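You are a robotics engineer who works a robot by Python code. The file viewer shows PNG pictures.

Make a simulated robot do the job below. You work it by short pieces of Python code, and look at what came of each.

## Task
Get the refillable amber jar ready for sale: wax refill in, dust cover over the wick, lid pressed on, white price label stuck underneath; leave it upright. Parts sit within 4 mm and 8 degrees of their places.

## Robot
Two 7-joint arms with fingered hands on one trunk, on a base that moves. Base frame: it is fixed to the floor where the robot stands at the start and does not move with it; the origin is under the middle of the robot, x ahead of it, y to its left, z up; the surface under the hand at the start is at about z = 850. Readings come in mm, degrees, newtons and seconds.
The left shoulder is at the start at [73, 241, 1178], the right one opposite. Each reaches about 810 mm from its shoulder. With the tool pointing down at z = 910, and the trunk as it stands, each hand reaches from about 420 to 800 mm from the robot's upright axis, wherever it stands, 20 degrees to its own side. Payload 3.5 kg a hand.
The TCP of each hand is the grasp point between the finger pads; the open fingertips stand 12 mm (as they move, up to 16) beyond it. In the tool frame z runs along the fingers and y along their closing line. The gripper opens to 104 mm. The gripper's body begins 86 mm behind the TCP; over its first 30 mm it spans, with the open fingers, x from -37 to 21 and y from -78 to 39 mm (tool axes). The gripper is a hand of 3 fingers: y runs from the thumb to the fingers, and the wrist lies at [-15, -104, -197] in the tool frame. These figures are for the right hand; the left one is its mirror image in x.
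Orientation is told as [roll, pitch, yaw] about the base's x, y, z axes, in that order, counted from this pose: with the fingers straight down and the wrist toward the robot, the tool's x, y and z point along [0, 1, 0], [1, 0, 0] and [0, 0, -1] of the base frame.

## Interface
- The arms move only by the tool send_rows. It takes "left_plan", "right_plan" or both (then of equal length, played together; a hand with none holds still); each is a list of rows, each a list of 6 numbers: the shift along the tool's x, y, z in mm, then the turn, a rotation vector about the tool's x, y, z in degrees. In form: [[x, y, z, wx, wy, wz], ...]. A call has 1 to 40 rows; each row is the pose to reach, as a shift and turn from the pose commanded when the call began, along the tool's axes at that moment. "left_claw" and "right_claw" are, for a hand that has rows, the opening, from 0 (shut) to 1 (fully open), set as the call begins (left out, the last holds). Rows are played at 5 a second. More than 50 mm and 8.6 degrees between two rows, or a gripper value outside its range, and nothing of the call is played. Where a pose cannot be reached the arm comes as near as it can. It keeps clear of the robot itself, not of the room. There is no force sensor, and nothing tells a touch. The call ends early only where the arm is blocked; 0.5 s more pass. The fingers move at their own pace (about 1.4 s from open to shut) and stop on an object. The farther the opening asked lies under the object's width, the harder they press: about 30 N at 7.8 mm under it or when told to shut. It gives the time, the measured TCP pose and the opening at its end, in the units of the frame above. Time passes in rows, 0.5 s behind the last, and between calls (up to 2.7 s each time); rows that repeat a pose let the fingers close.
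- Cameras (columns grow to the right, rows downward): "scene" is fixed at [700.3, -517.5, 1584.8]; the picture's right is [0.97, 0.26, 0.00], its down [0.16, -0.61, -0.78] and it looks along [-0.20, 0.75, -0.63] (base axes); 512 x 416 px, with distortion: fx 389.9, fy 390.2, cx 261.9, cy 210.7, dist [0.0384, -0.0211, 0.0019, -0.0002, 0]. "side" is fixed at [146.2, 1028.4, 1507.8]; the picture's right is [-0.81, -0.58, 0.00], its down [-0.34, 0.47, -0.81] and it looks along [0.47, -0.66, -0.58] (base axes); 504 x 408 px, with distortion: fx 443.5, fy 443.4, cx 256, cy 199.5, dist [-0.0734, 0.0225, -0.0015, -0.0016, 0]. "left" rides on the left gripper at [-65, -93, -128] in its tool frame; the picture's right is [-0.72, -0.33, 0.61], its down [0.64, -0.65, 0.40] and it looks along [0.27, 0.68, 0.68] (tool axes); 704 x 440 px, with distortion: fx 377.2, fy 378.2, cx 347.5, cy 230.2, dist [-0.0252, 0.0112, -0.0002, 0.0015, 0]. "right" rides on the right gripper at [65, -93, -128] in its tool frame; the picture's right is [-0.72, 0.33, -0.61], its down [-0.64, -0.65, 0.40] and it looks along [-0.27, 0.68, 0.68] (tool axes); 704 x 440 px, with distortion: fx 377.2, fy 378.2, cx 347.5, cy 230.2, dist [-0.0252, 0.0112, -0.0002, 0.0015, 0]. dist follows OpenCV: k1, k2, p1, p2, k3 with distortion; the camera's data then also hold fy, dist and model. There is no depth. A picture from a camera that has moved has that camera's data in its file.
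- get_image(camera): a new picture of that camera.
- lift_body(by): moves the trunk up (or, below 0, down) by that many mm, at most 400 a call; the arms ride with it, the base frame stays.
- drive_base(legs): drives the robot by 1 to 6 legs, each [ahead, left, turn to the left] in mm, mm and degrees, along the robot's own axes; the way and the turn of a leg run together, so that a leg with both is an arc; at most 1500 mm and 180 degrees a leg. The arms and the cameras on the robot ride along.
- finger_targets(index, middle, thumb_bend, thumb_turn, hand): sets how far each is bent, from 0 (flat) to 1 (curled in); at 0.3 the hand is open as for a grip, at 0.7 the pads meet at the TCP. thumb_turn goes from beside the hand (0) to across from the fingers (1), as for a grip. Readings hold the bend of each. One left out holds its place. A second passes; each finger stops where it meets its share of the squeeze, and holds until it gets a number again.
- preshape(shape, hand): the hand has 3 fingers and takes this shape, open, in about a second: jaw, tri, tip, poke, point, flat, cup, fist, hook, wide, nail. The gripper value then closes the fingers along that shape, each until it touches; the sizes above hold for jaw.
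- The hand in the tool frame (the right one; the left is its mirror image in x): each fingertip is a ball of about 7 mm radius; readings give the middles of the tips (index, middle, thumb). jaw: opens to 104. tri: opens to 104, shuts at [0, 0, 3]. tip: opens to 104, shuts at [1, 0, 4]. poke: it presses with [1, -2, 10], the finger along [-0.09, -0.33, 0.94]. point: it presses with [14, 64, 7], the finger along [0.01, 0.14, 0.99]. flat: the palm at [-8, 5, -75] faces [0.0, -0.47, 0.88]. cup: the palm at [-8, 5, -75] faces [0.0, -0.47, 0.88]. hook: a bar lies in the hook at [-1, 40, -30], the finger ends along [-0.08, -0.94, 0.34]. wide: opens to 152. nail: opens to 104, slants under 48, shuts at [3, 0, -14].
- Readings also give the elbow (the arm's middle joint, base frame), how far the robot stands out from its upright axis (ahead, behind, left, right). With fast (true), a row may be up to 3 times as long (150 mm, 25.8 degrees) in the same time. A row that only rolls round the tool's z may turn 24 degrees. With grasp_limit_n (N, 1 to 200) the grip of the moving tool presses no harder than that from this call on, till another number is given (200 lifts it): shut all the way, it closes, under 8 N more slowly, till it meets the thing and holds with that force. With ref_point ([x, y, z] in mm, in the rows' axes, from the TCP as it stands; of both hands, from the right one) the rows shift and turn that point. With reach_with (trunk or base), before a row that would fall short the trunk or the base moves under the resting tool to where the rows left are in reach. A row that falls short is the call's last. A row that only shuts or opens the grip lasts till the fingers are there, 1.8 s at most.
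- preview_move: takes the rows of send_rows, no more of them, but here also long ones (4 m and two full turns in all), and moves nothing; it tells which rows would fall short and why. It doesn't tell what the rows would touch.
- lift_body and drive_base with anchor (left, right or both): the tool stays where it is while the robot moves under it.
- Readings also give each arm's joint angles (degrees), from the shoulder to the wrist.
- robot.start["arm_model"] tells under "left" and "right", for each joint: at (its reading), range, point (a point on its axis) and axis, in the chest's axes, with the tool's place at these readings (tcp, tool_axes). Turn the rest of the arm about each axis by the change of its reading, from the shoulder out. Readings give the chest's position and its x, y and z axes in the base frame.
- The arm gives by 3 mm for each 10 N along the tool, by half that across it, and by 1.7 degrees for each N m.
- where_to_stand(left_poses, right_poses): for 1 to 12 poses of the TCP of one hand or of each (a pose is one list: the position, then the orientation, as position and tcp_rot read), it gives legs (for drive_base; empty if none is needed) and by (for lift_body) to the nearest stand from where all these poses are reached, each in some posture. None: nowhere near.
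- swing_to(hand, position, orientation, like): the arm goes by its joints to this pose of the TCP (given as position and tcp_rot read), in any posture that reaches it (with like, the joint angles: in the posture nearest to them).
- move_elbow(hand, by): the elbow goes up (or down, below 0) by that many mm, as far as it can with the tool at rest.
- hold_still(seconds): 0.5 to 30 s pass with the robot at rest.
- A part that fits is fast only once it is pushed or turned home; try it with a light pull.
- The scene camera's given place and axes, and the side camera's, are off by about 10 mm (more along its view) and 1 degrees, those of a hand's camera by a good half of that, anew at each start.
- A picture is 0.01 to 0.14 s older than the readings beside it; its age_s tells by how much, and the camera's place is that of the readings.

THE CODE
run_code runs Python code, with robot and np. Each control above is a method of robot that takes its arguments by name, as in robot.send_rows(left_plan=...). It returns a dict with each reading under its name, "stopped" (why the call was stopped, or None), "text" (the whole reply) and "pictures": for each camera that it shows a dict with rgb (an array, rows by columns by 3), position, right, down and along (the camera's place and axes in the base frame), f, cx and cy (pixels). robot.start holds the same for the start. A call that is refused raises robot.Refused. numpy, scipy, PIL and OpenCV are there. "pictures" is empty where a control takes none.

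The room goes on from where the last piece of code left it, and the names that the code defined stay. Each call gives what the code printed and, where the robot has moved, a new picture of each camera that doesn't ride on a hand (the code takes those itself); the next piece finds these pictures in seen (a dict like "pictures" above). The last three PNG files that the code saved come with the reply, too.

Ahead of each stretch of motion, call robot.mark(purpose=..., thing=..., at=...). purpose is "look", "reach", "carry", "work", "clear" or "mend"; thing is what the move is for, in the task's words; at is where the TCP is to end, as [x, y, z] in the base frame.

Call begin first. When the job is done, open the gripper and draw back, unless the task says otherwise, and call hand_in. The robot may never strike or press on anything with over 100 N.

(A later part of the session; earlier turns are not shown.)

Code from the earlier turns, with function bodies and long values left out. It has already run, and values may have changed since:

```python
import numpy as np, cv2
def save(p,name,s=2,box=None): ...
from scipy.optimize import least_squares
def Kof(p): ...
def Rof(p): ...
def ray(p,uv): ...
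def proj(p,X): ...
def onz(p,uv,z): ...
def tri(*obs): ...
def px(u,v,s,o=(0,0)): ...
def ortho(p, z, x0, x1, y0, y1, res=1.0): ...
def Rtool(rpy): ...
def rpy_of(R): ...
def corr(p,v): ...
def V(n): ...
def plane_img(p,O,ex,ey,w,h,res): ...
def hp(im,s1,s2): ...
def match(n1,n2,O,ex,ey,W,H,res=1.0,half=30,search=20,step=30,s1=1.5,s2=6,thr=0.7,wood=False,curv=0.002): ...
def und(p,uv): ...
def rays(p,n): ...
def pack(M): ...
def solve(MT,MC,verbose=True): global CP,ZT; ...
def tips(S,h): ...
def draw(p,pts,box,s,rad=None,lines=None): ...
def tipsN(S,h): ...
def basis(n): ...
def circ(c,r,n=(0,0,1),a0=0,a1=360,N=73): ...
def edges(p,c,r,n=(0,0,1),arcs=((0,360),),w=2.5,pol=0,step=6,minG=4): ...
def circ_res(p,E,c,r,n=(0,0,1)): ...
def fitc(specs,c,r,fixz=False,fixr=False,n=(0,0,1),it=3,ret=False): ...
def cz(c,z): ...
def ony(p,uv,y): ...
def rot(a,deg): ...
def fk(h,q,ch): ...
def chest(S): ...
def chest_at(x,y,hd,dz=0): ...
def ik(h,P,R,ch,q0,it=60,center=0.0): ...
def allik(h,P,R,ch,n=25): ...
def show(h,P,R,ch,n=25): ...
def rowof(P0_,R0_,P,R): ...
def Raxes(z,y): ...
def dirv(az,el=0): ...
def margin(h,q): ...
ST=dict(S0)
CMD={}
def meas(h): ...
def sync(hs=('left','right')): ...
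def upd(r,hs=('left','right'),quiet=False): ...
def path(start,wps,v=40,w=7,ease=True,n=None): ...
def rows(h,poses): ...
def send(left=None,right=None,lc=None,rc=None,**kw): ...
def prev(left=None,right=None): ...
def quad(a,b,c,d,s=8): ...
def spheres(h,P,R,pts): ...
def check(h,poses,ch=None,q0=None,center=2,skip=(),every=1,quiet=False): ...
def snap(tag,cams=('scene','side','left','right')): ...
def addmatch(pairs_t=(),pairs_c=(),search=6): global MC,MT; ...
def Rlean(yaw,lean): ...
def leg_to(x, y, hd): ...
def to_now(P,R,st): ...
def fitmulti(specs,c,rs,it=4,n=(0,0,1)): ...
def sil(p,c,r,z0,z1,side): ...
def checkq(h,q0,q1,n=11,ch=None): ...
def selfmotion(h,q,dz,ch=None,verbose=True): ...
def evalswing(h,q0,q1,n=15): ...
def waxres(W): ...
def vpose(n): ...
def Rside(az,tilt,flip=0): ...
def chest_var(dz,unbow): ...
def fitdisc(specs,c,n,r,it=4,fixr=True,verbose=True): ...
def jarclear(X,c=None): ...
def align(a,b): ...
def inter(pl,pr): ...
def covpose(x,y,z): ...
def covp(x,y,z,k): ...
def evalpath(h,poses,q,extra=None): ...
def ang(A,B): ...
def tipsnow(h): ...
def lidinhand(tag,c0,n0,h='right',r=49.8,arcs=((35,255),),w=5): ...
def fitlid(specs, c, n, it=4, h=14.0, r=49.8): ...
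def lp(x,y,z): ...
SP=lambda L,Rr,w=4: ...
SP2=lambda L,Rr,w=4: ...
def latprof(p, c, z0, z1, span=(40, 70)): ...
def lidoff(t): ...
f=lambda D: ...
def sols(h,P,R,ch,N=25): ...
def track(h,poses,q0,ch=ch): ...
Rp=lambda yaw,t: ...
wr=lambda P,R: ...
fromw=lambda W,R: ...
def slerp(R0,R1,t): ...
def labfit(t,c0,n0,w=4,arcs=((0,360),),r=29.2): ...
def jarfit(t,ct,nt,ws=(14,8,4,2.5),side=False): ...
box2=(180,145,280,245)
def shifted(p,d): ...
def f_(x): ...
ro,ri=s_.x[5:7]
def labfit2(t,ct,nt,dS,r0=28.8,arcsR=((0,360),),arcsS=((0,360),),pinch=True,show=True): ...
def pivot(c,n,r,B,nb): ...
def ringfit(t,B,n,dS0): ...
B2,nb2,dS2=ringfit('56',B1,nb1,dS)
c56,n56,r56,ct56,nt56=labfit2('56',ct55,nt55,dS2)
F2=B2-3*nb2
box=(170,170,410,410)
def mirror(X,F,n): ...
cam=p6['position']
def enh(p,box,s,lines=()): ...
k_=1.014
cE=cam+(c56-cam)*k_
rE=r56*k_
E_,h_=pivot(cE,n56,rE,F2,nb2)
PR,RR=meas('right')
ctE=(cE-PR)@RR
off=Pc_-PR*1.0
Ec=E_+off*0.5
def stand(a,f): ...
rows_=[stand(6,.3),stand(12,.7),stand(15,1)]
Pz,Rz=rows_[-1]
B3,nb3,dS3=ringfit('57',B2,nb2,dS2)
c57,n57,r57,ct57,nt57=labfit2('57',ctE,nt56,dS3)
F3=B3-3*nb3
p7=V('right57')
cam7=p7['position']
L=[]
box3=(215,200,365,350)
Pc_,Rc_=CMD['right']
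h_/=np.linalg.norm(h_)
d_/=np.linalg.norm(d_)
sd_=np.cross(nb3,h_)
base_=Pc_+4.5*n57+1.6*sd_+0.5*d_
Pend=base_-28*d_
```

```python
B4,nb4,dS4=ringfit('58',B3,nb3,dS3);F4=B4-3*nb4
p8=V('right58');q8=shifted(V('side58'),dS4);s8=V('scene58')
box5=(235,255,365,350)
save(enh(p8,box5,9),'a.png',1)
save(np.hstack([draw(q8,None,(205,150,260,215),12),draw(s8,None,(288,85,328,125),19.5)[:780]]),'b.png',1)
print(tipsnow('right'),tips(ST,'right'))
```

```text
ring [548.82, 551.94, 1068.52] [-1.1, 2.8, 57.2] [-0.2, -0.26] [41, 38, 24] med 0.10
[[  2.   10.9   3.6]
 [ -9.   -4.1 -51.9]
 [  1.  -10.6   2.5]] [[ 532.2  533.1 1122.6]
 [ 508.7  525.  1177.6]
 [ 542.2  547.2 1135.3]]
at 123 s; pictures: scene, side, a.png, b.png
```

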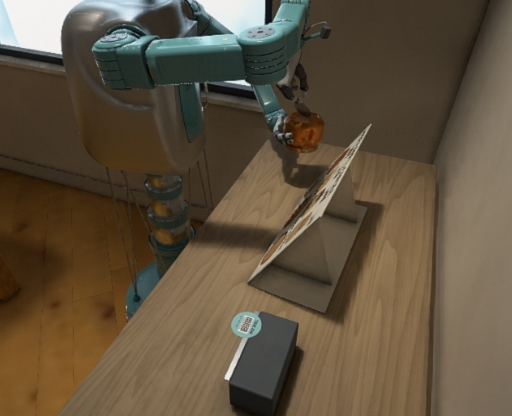

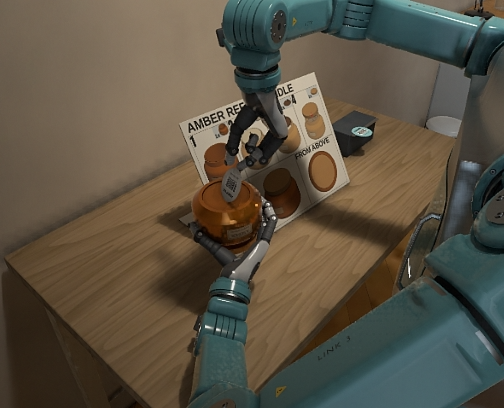

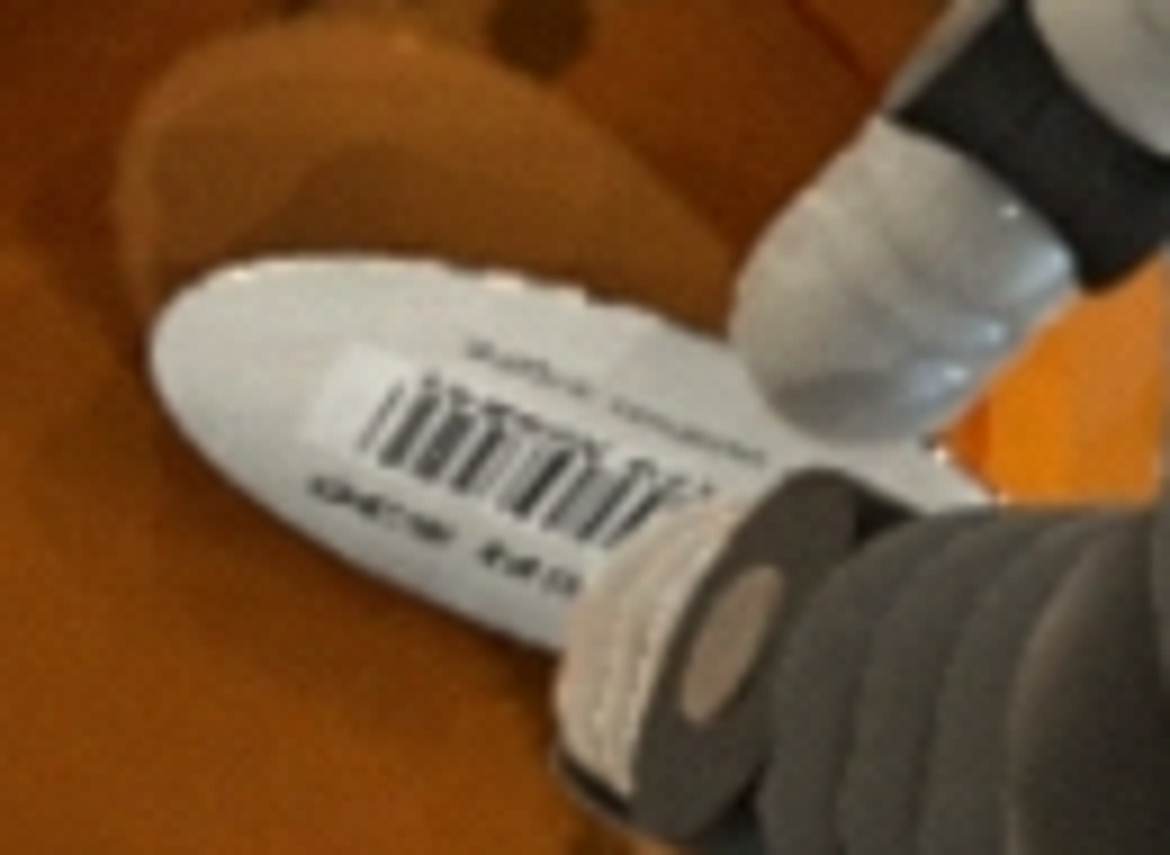

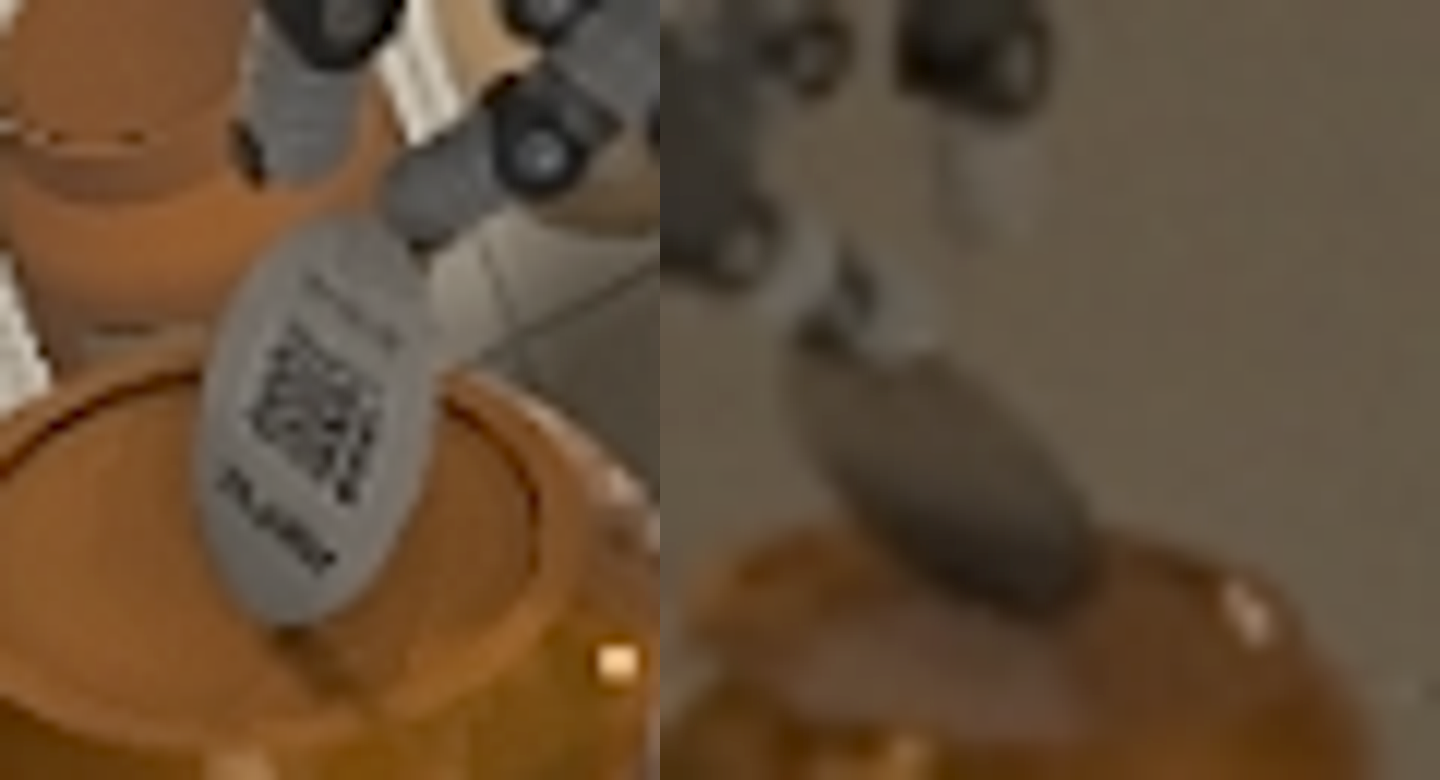

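```python
o5=(235,255);o6=(205,150)
uvR=np.array([px(u,v,9,o5) for u,v in[(150,358),(175,302),(240,267),(330,254),(440,260),(560,285),(660,316),(715,340),(185,428),(260,495),(360,560),(460,615),(540,648),(960,475),(995,502)]])
uvS=np.array([px(u,v,12,o6) for u,v in[(345,212),(290,230),(235,305),(200,410),(200,510),(235,595),(290,625),(350,595),(405,515),(435,410),(432,310),(395,230)]])
def f_(x):
    n=dirv(x[3],90-x[4]);return np.r_[circ_res(p8,uvR,x[:3],x[5],n),circ_res(shifted(q8,x[6:8]),uvS,x[:3],x[5],n),x[6:8]/.7*.5,(x[5]-29.4)/.3*.5]
s_=least_squares(f_,[543,545,1093,58,65,29.4,0,0],loss='soft_l1',f_scale=.5);print(np.round(s_.x,2),np.round(s_.fun,1))
c58=s_.x[:3];n58=dirv(s_.x[3],90-s_.x[4]);r58=s_.x[5]
E_,h_=pivot(c58,n58,r58,F4,nb4);top_=2*c58-E_
T_=tips(ST,'right');print('foot',E_-F4,'top',top_,'tip',T_[0],'tip-top',T_[0]-top_)
d_=(E_-c58)/r58;sd_=np.cross(nb4,h_)
for nm,t_ in(('index',T_[0]),('thumb',T_[2])):
    v_=t_-c58;print(nm,'radial %.1f side %.1f normal %.1f'%(-v_@d_,v_@sd_,v_@n58))
save(enh(p8,box5,9,[(circ(c58,r58,n58),(0,255,0)),(mirror(circ(c58,r58,n58),F4,nb4),(0,128,255))]),'a.png',1)
save(np.hstack([draw(q8,T_,(205,150,260,215),12,rad=7,lines=[circ(c58,r58,n58)]),draw(s8,T_,(288,85,328,125),19.5,rad=7,lines=[circ(c58,r58,n58)])[:780]]),'b.png',1)
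```

```text
[ 538.7  550.  1091.9   61.8   62.4   29.1    0.3   -0.2] [-0.4  0.5  0.3 -0.1 -0.3 -0.3 -0.2  0.1 -0.3  0.2  0.4 -0.  -0.1  0.3  0.1  0.3 -0.1 -0.  -0.1  0.1  0.3  0.   0.1 -0.  -0.1 -0.   0.   0.2 -0.1 -0.4]
tilt 60.4 az 60.5 edge height over floor 1.1 flat centre off: along -22.2 side 6.9
foot [-2.6  9.5  0.6] top [ 531.2  538.7 1117.6] tip [ 532.2  533.1 1122.6] tip-top [ 1.  -5.6  4.9]
index radial 35.4 side -3.8 normal -1.7
thumb radial 38.6 side -6.1 normal 19.4
at 123 s; pictures: a.png, b.png
```

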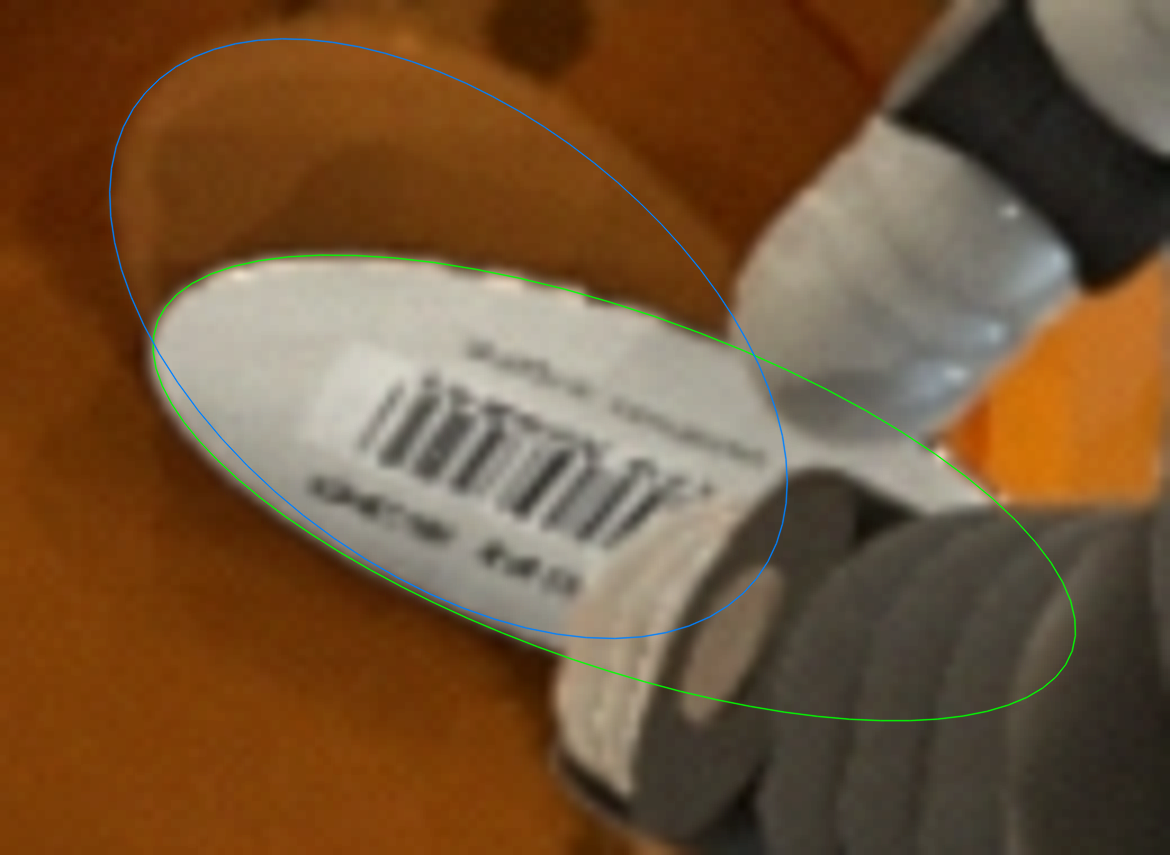

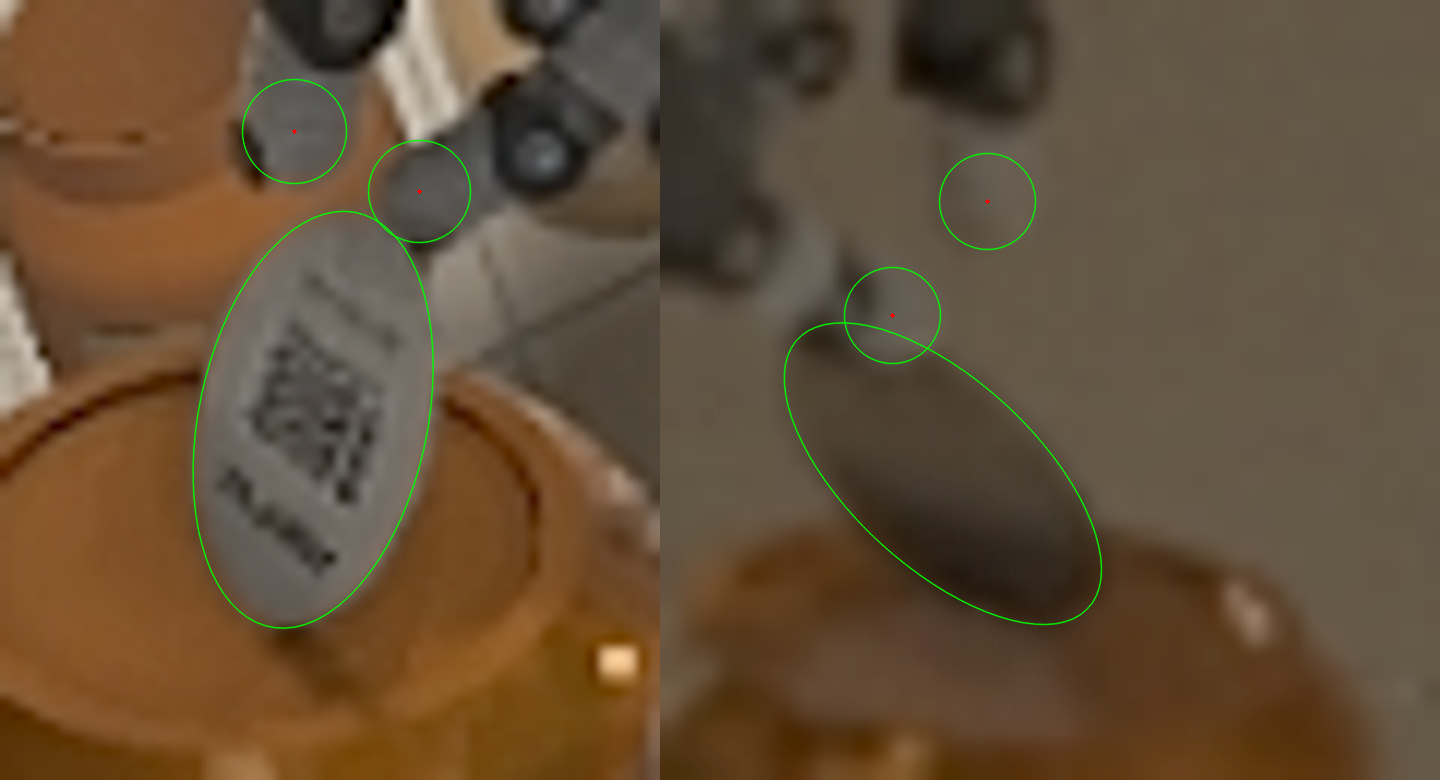

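```python
Pc_,Rc_=CMD['right']
Pe=Pc_-7*d_
robot.mark(purpose='mend',thing='white price label',at=Pe.tolist())
send(right=[(Pe,Rc_)]*2)
snap(59)
save(V('right59'),'a.png',2)
save(np.hstack([draw(shifted(V('side59'),dS4),None,box2,7),draw(V('scene59'),None,(275,85,335,145),700/60)[:700]]),'c.png',1)
print(ST['right_bend'])
```

```text
t 123.3 stopped None base [102.7, 448.0, 10.8] chest [133.3, 455.8, 1288.5]
  right [530.9, 535.5, 1139.2] [2.4, 34.3, -129.0] w 9.7 tips [[1.5, 10.9, 4.5], [-9.0, -4.0, -47.6], [0.3, -12.0, 3.1]] q [101.4, 10.4, -84.8, 94.4, -81.7, 99.2, 45.9] elb [493.5, 255.1, 1327.3]
  err right [-1.  -1.6  1. ] [ 0.1 -0.1  0. ]
[0.67, 0.93, 0.66, 1.0]
at 123 s; pictures: scene, side, a.png, c.png
```

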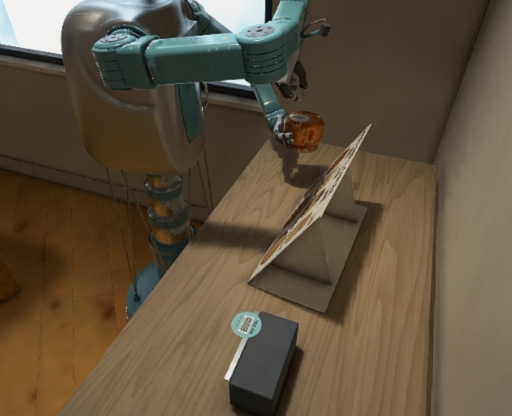

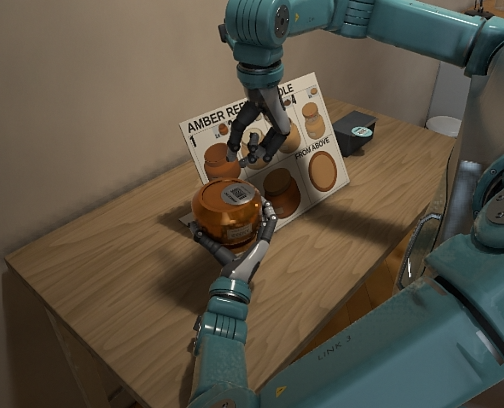

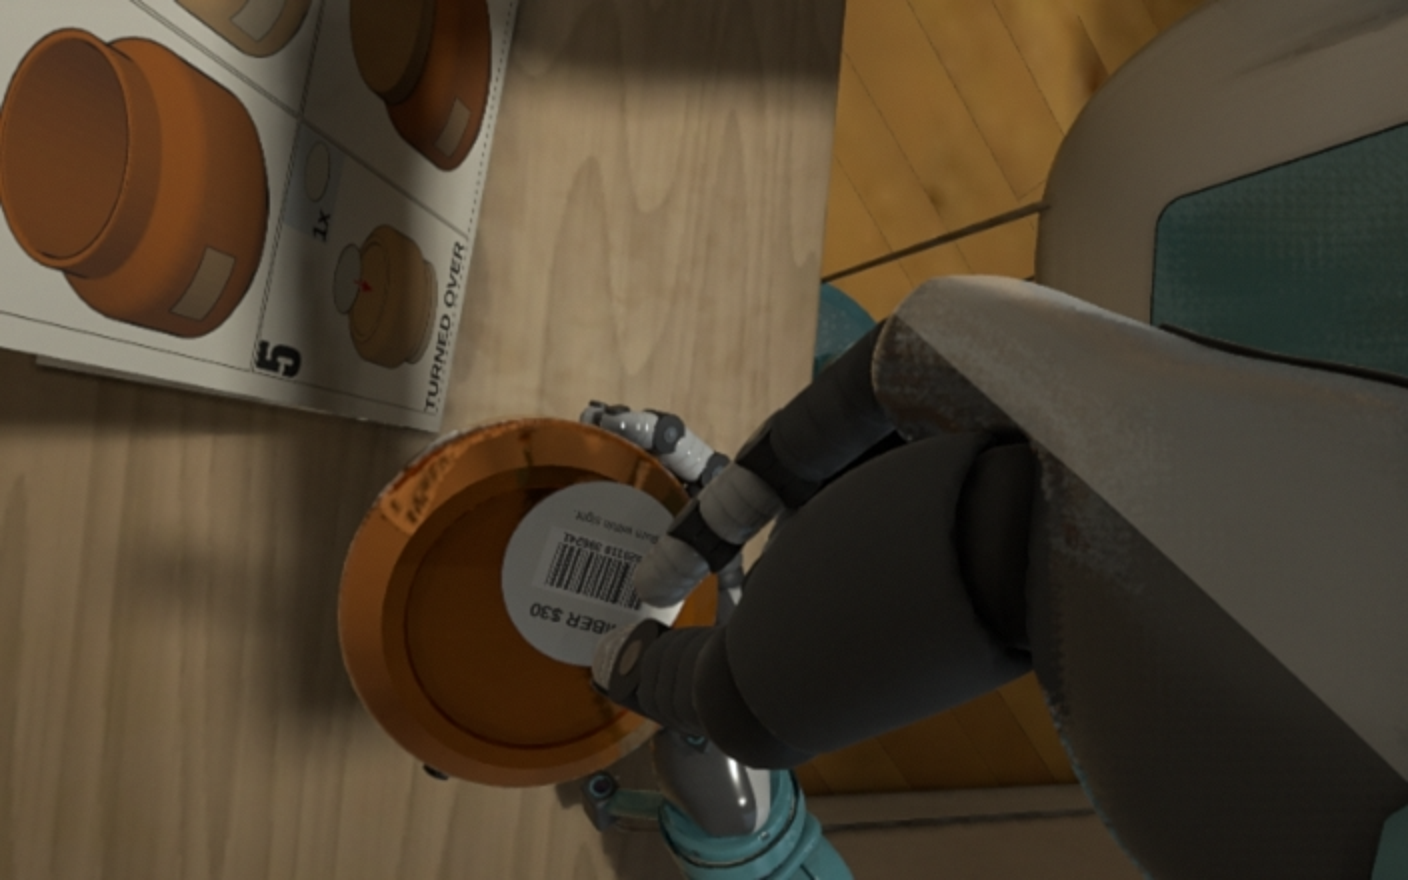

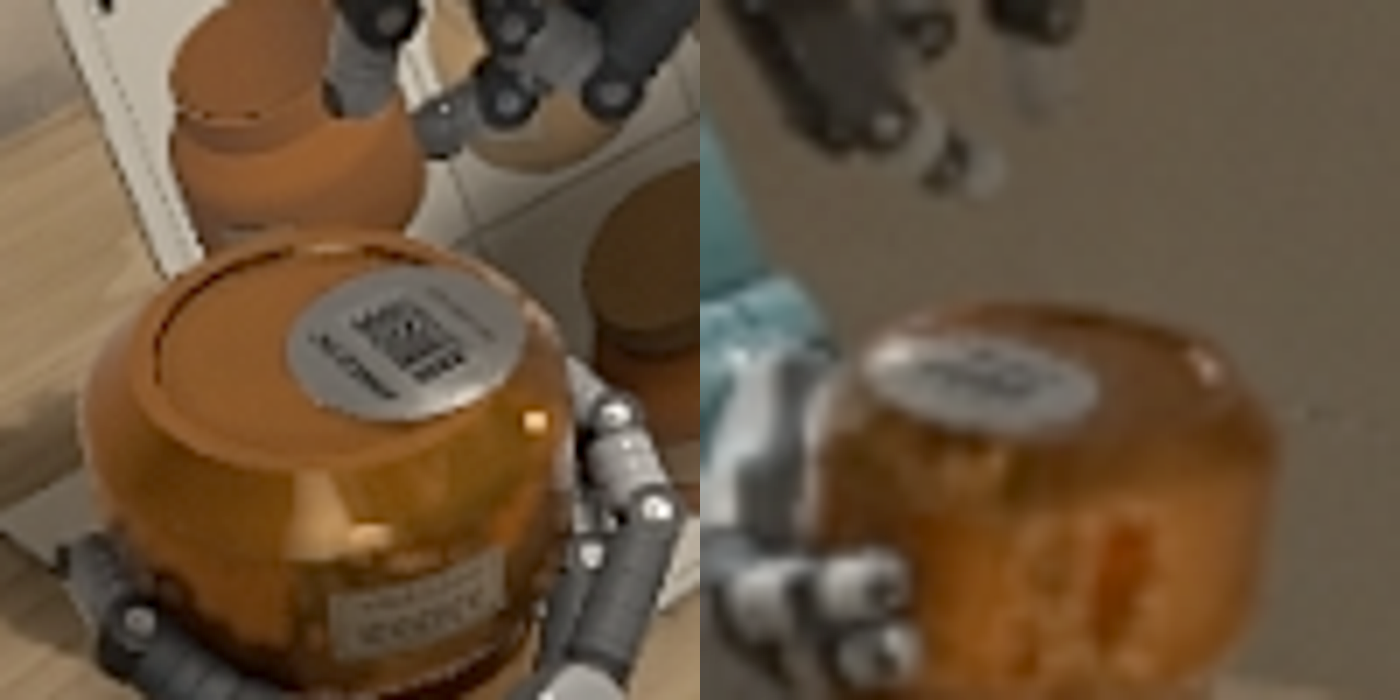

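```python
def ringfit2(t,B,n,arcO=((-60,150),),arcI=((-60,150),),ws=(3,2,1.5)):
    p1=V('right'+t);B_0=B.copy()
    for w in ws:
        Es=[(ro,edges(p1,B,ro,n,arcs=arcO,w=w,step=3,minG=5)),(ri,edges(p1,B,ri,n,arcs=arcI,w=w,step=3,minG=3))]
        f=lambda x:np.concatenate([circ_res(p1,E,x,r,n) for r,E in Es if len(E)]+[[(x-B_0)@n/1.5*1.5]])
        s=least_squares(f,B,loss='cauchy',f_scale=.4);B=s.x
    print('ring',np.round(B,2).tolist(),[len(e[1]) for e in Es],'med %.2f'%np.median(np.abs(s.fun)));return B
def labflat(t,c,B,n,hz,nl=None,arcs=((0,360),),ws=(5,3,2),r=29.2):
    # label centre with its top hz over the recess floor
    p1=V('right'+t);F=B-3*n;nl=n if nl is None else nl;u,v=basis(n);x=np.array([(c-F)@u,(c-F)@v])
    for w in ws:
        E=edges(p1,F+x[0]*u+x[1]*v+hz*n,r,nl,arcs=arcs,w=w,step=4,pol=0,minG=14)
        s=least_squares(lambda y:circ_res(p1,E,F+y[0]*u+y[1]*v+hz*n,y[2],nl),np.r_[x,r],loss='cauchy',f_scale=.4);x=s.x[:2];r=s.x[2]
    print('label off centre',np.round(x,2).tolist(),'|%.1f|'%np.hypot(*x),'r %.2f'%r,len(E),'med %.2f'%np.median(np.abs(s.fun)));return F+x[0]*u+x[1]*v+hz*n
nbj=nb4
B5=ringfit2('59',B4,nbj)
dirn=dirv(45);nl_=nbj+dirn*0.06;nl_/=np.linalg.norm(nl_)
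c59=labflat('59',B5-20*dirn,B5,nbj,2.6,nl_,ws=(8,5,3,2))
save(draw(V('right59'),None,(160,195,370,405),5,lines=[circ(c59,29.2,nl_),circ(B5,ro,nbj),circ(B5,ri,nbj),circ(B5-3*nbj,29.2,nbj)]),'a.png',1)
robot.mark(purpose='mend',thing='white price label',at=CMD['right'][0].tolist())
upd(robot.finger_targets(index=1.0,thumb_bend=0.55,hand='right'),('right',));print(ST['right_bend'])
snap(60)
print(tipsnow('right'))
save(V('right60'),'b.png',2)
save(np.hstack([draw(shifted(V('side60'),dS4),tips(ST,'right'),(190,110,290,210),7,rad=7),draw(V('scene60'),tips(ST,'right'),(270,65,330,125),700/60,rad=7)[:700]]),'c.png',1)
```

```text
ring [548.79, 551.27, 1070.5] [60, 65] med 0.10
label off centre [-15.81, -12.71] |20.3| r 29.08 70 med 0.06
t 124.5 stopped None base [102.7, 448.0, 10.8] chest [133.3, 455.8, 1288.5]
  right [530.9, 535.7, 1139.1] [2.4, 34.3, -129.0] w 8.2 tips [[4.2, -7.2, -3.8], [-9.3, -4.0, -47.0], [-1.9, -28.5, 2.6]] q [101.4, 10.4, -84.8, 94.4, -81.8, 99.2, 45.9] elb [493.5, 255.1, 1327.3]
[0.76, 0.93, 0.58, 1.0]
[[  5.6  -6.2  -3.7]
 [ -8.2  -3.1 -47.5]
 [ -1.1 -26.6   2.6]]
at 124 s; pictures: scene, side, a.png, b.png, c.png
```

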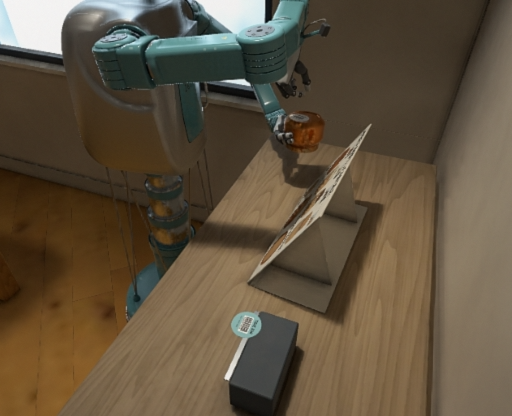

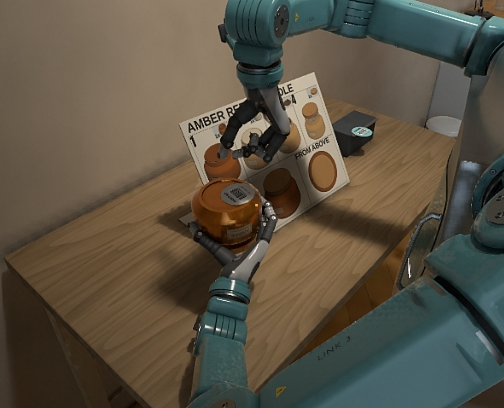

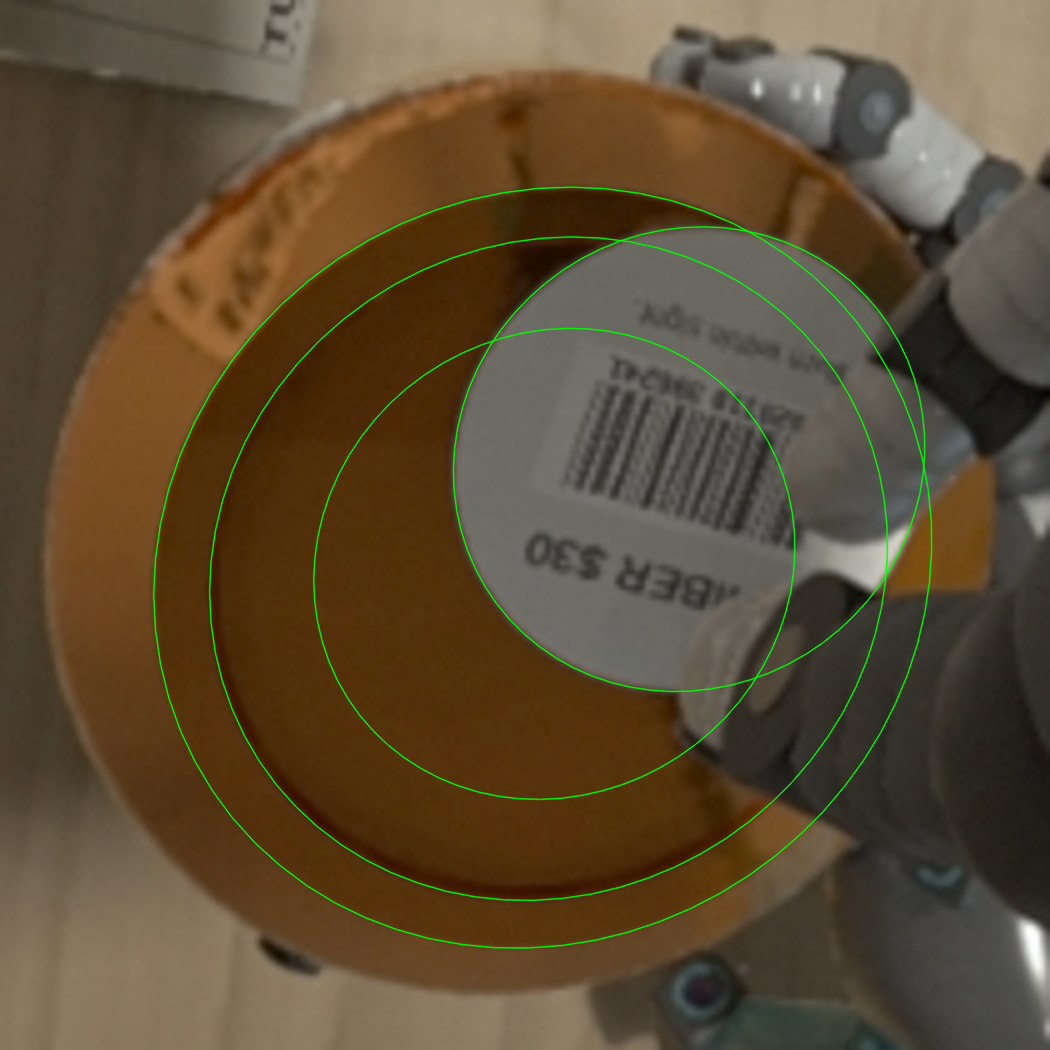

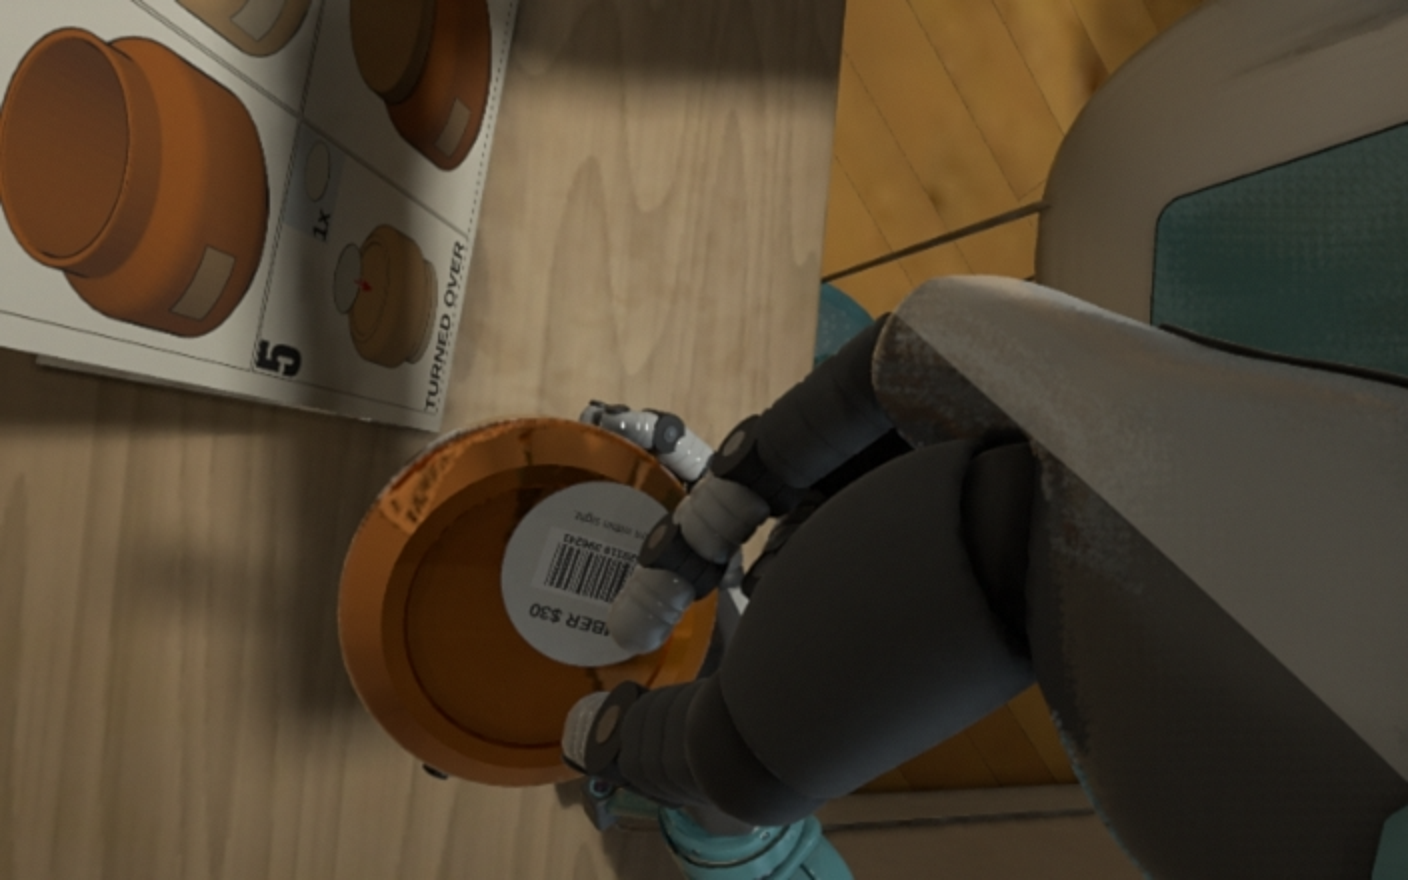

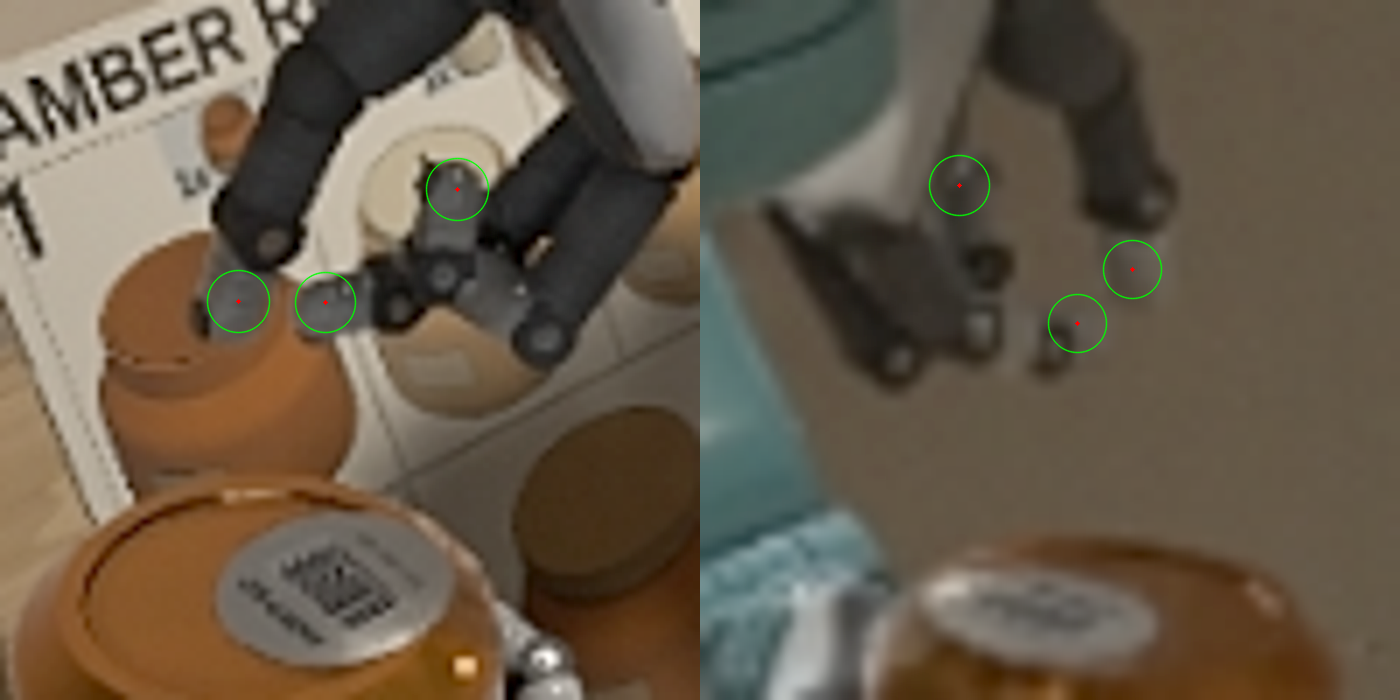

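```python
upd(robot.finger_targets(index=1.0,hand='right'),('right',));print(ST['right_bend'])
snap(61)
print(tipsnow('right'))
save(V('right61'),'b.png',2)
save(np.hstack([draw(shifted(V('side61'),dS4),tips(ST,'right'),(190,110,290,210),7,rad=7),draw(V('scene61'),tips(ST,'right'),(270,65,330,125),700/60,rad=7)[:700]]),'c.png',1)
```

```text
t 125.7 stopped None base [102.7, 448.0, 10.8] chest [133.3, 455.8, 1288.5]
  right [531.0, 535.6, 1139.2] [2.4, 34.3, -129.0] w 7.6 tips [[5.6, -12.8, -10.7], [-9.3, -4.0, -47.0], [-1.9, -28.5, 2.6]] q [101.4, 10.4, -84.8, 94.4, -81.8, 99.2, 45.9] elb [493.5, 255.1, 1327.3]
[0.79, 0.93, 0.58, 1.0]
[[  5.3 -12.5 -11.6]
 [ -8.2  -3.1 -47.5]
 [ -1.1 -26.6   2.6]]
at 126 s; pictures: scene, side, b.png, c.png
```

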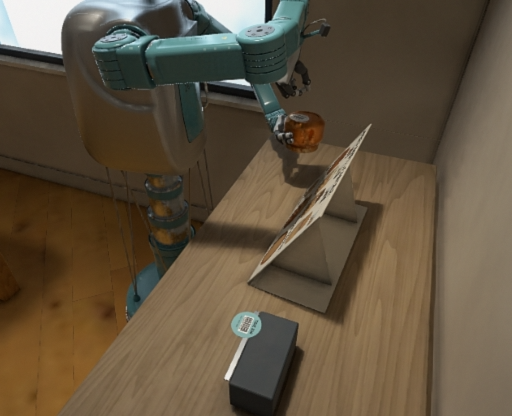

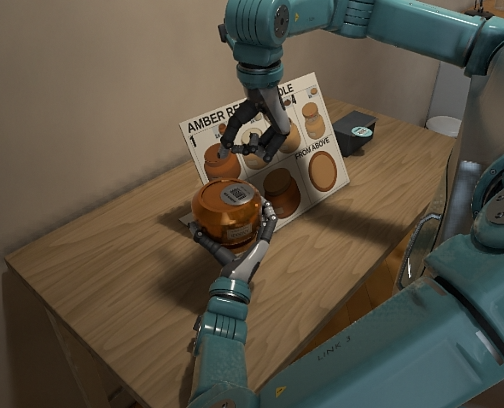

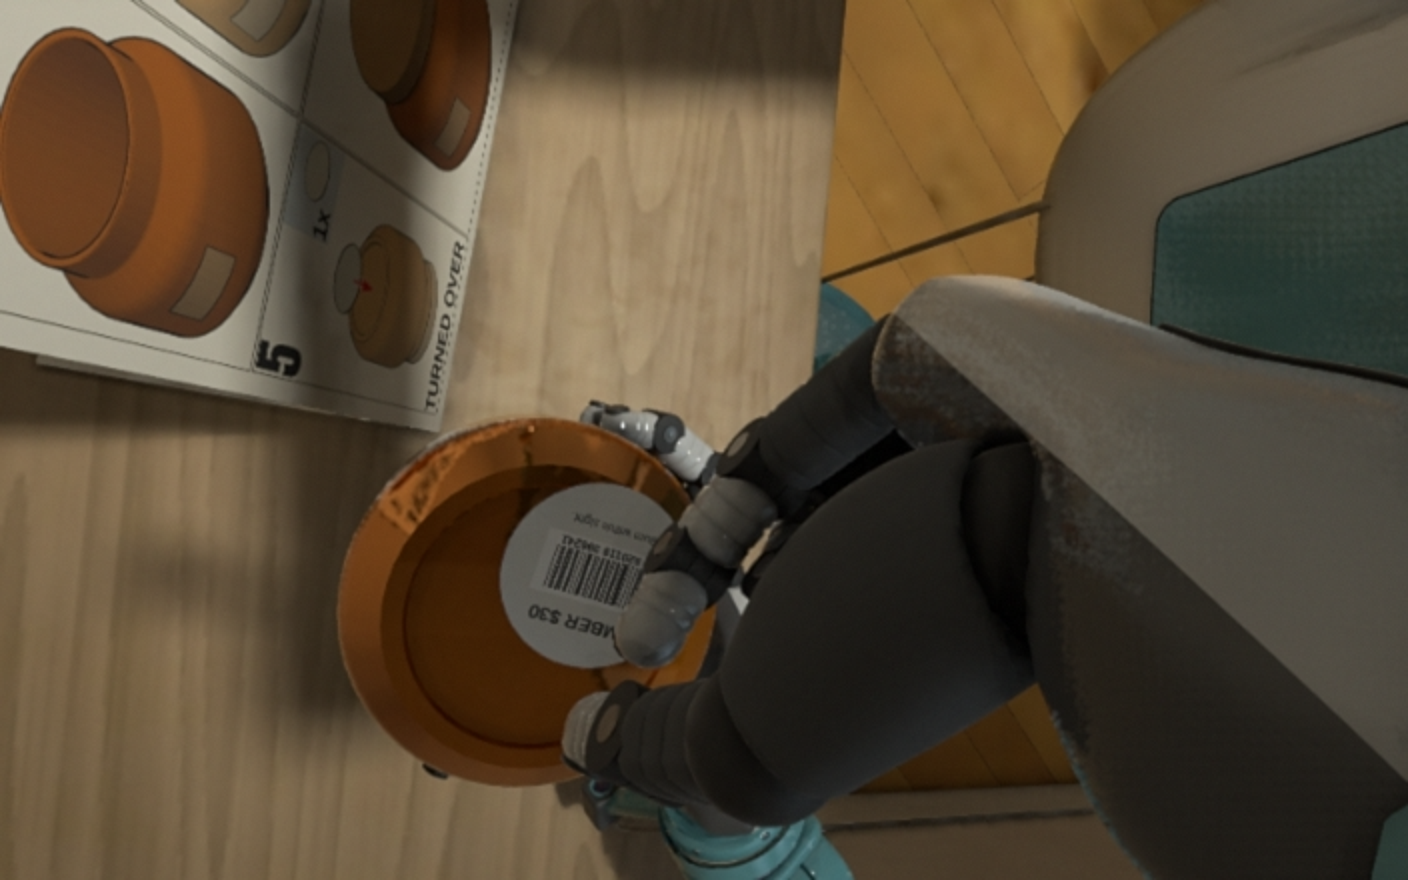

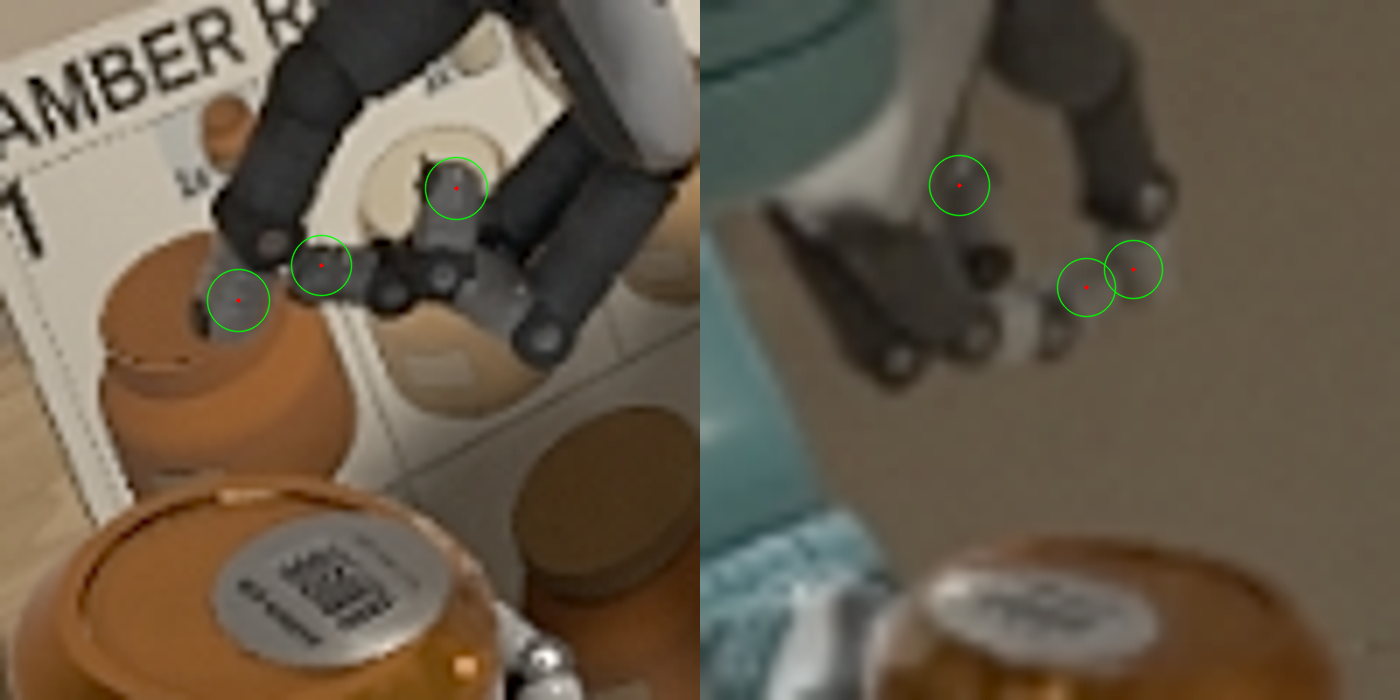

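```python
B6=ringfit2('61',B5,nbj)
c61=labflat('61',c59,B6,nbj,2.6,nl_)
Pc_,Rc_=CMD['right'];PR,RR=meas('right')
th=np.array([-1.5,-27.5,2.6])
go=(B6-c61);go-=nbj*(go@nbj);go/=np.linalg.norm(go)
Q=c61+5*go
Ph_=Pc_+(Q+(7+22)*nbj-(PR+RR@th));print(Ph_-Pc_)
robot.mark(purpose='mend',thing='white price label',at=Ph_.tolist())
send(right=path(CMD['right'],[(Ph_,Rc_)],v=22),grasp_limit_n=200)
upd(robot.finger_targets(index=1.0,hand='right'),('right',));print(ST['right_bend'])
snap(62)
print(tipsnow('right'))
save(V('right62'),'b.png',2)
save(np.hstack([draw(shifted(V('side62'),dS4),tips(ST,'right'),(195,130,295,230),7,rad=7),draw(V('scene62'),tips(ST,'right'),(265,80,325,140),700/60,rad=7)[:700]]),'c.png',1)
```

```text
ring [549.27, 551.34, 1069.72] [50, 65] med 0.11
label off centre [-15.76, -12.03] |19.8| r 29.12 68 med 0.08
[ -8.2 -11.6 -54. ]
t 127.0 stopped None base [102.7, 448.0, 10.8] chest [133.3, 455.9, 1288.5]
  right [523.8, 525.8, 1082.6] [2.4, 34.3, -128.9] w 24.1 tips [[3.2, -17.8, -33.9], [-9.3, -4.0, -47.0], [-2.2, -26.7, 2.4]] q [96.1, 13.0, -88.9, 100.1, -87.1, 94.4, 48.3] elb [500.7, 242.9, 1297.3]
  err right [ 0.1  0.3 -1.6] [ 0.1 -0.1  0.1]
t 128.3 stopped None base [102.7, 448.0, 10.8] chest [133.3, 455.8, 1288.5]
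  right [524.0, 525.8, 1082.8] [2.4, 34.3, -129.0] w 46.0 tips [[5.2, -8.8, -54.3], [-9.3, -4.0, -47.0], [-2.2, -26.7, 2.4]] q [96.1, 13.0, -88.9, 100.0, -87.1, 94.4, 48.3] elb [500.7, 242.9, 1297.3]
[0.98, 0.93, 0.44, 1.0]
[[  5.3  -8.1 -54.5]
 [ -8.4  -3.6 -47.2]
 [ -1.4 -25.9   2.1]]
at 128 s; pictures: scene, side, b.png, c.png
```

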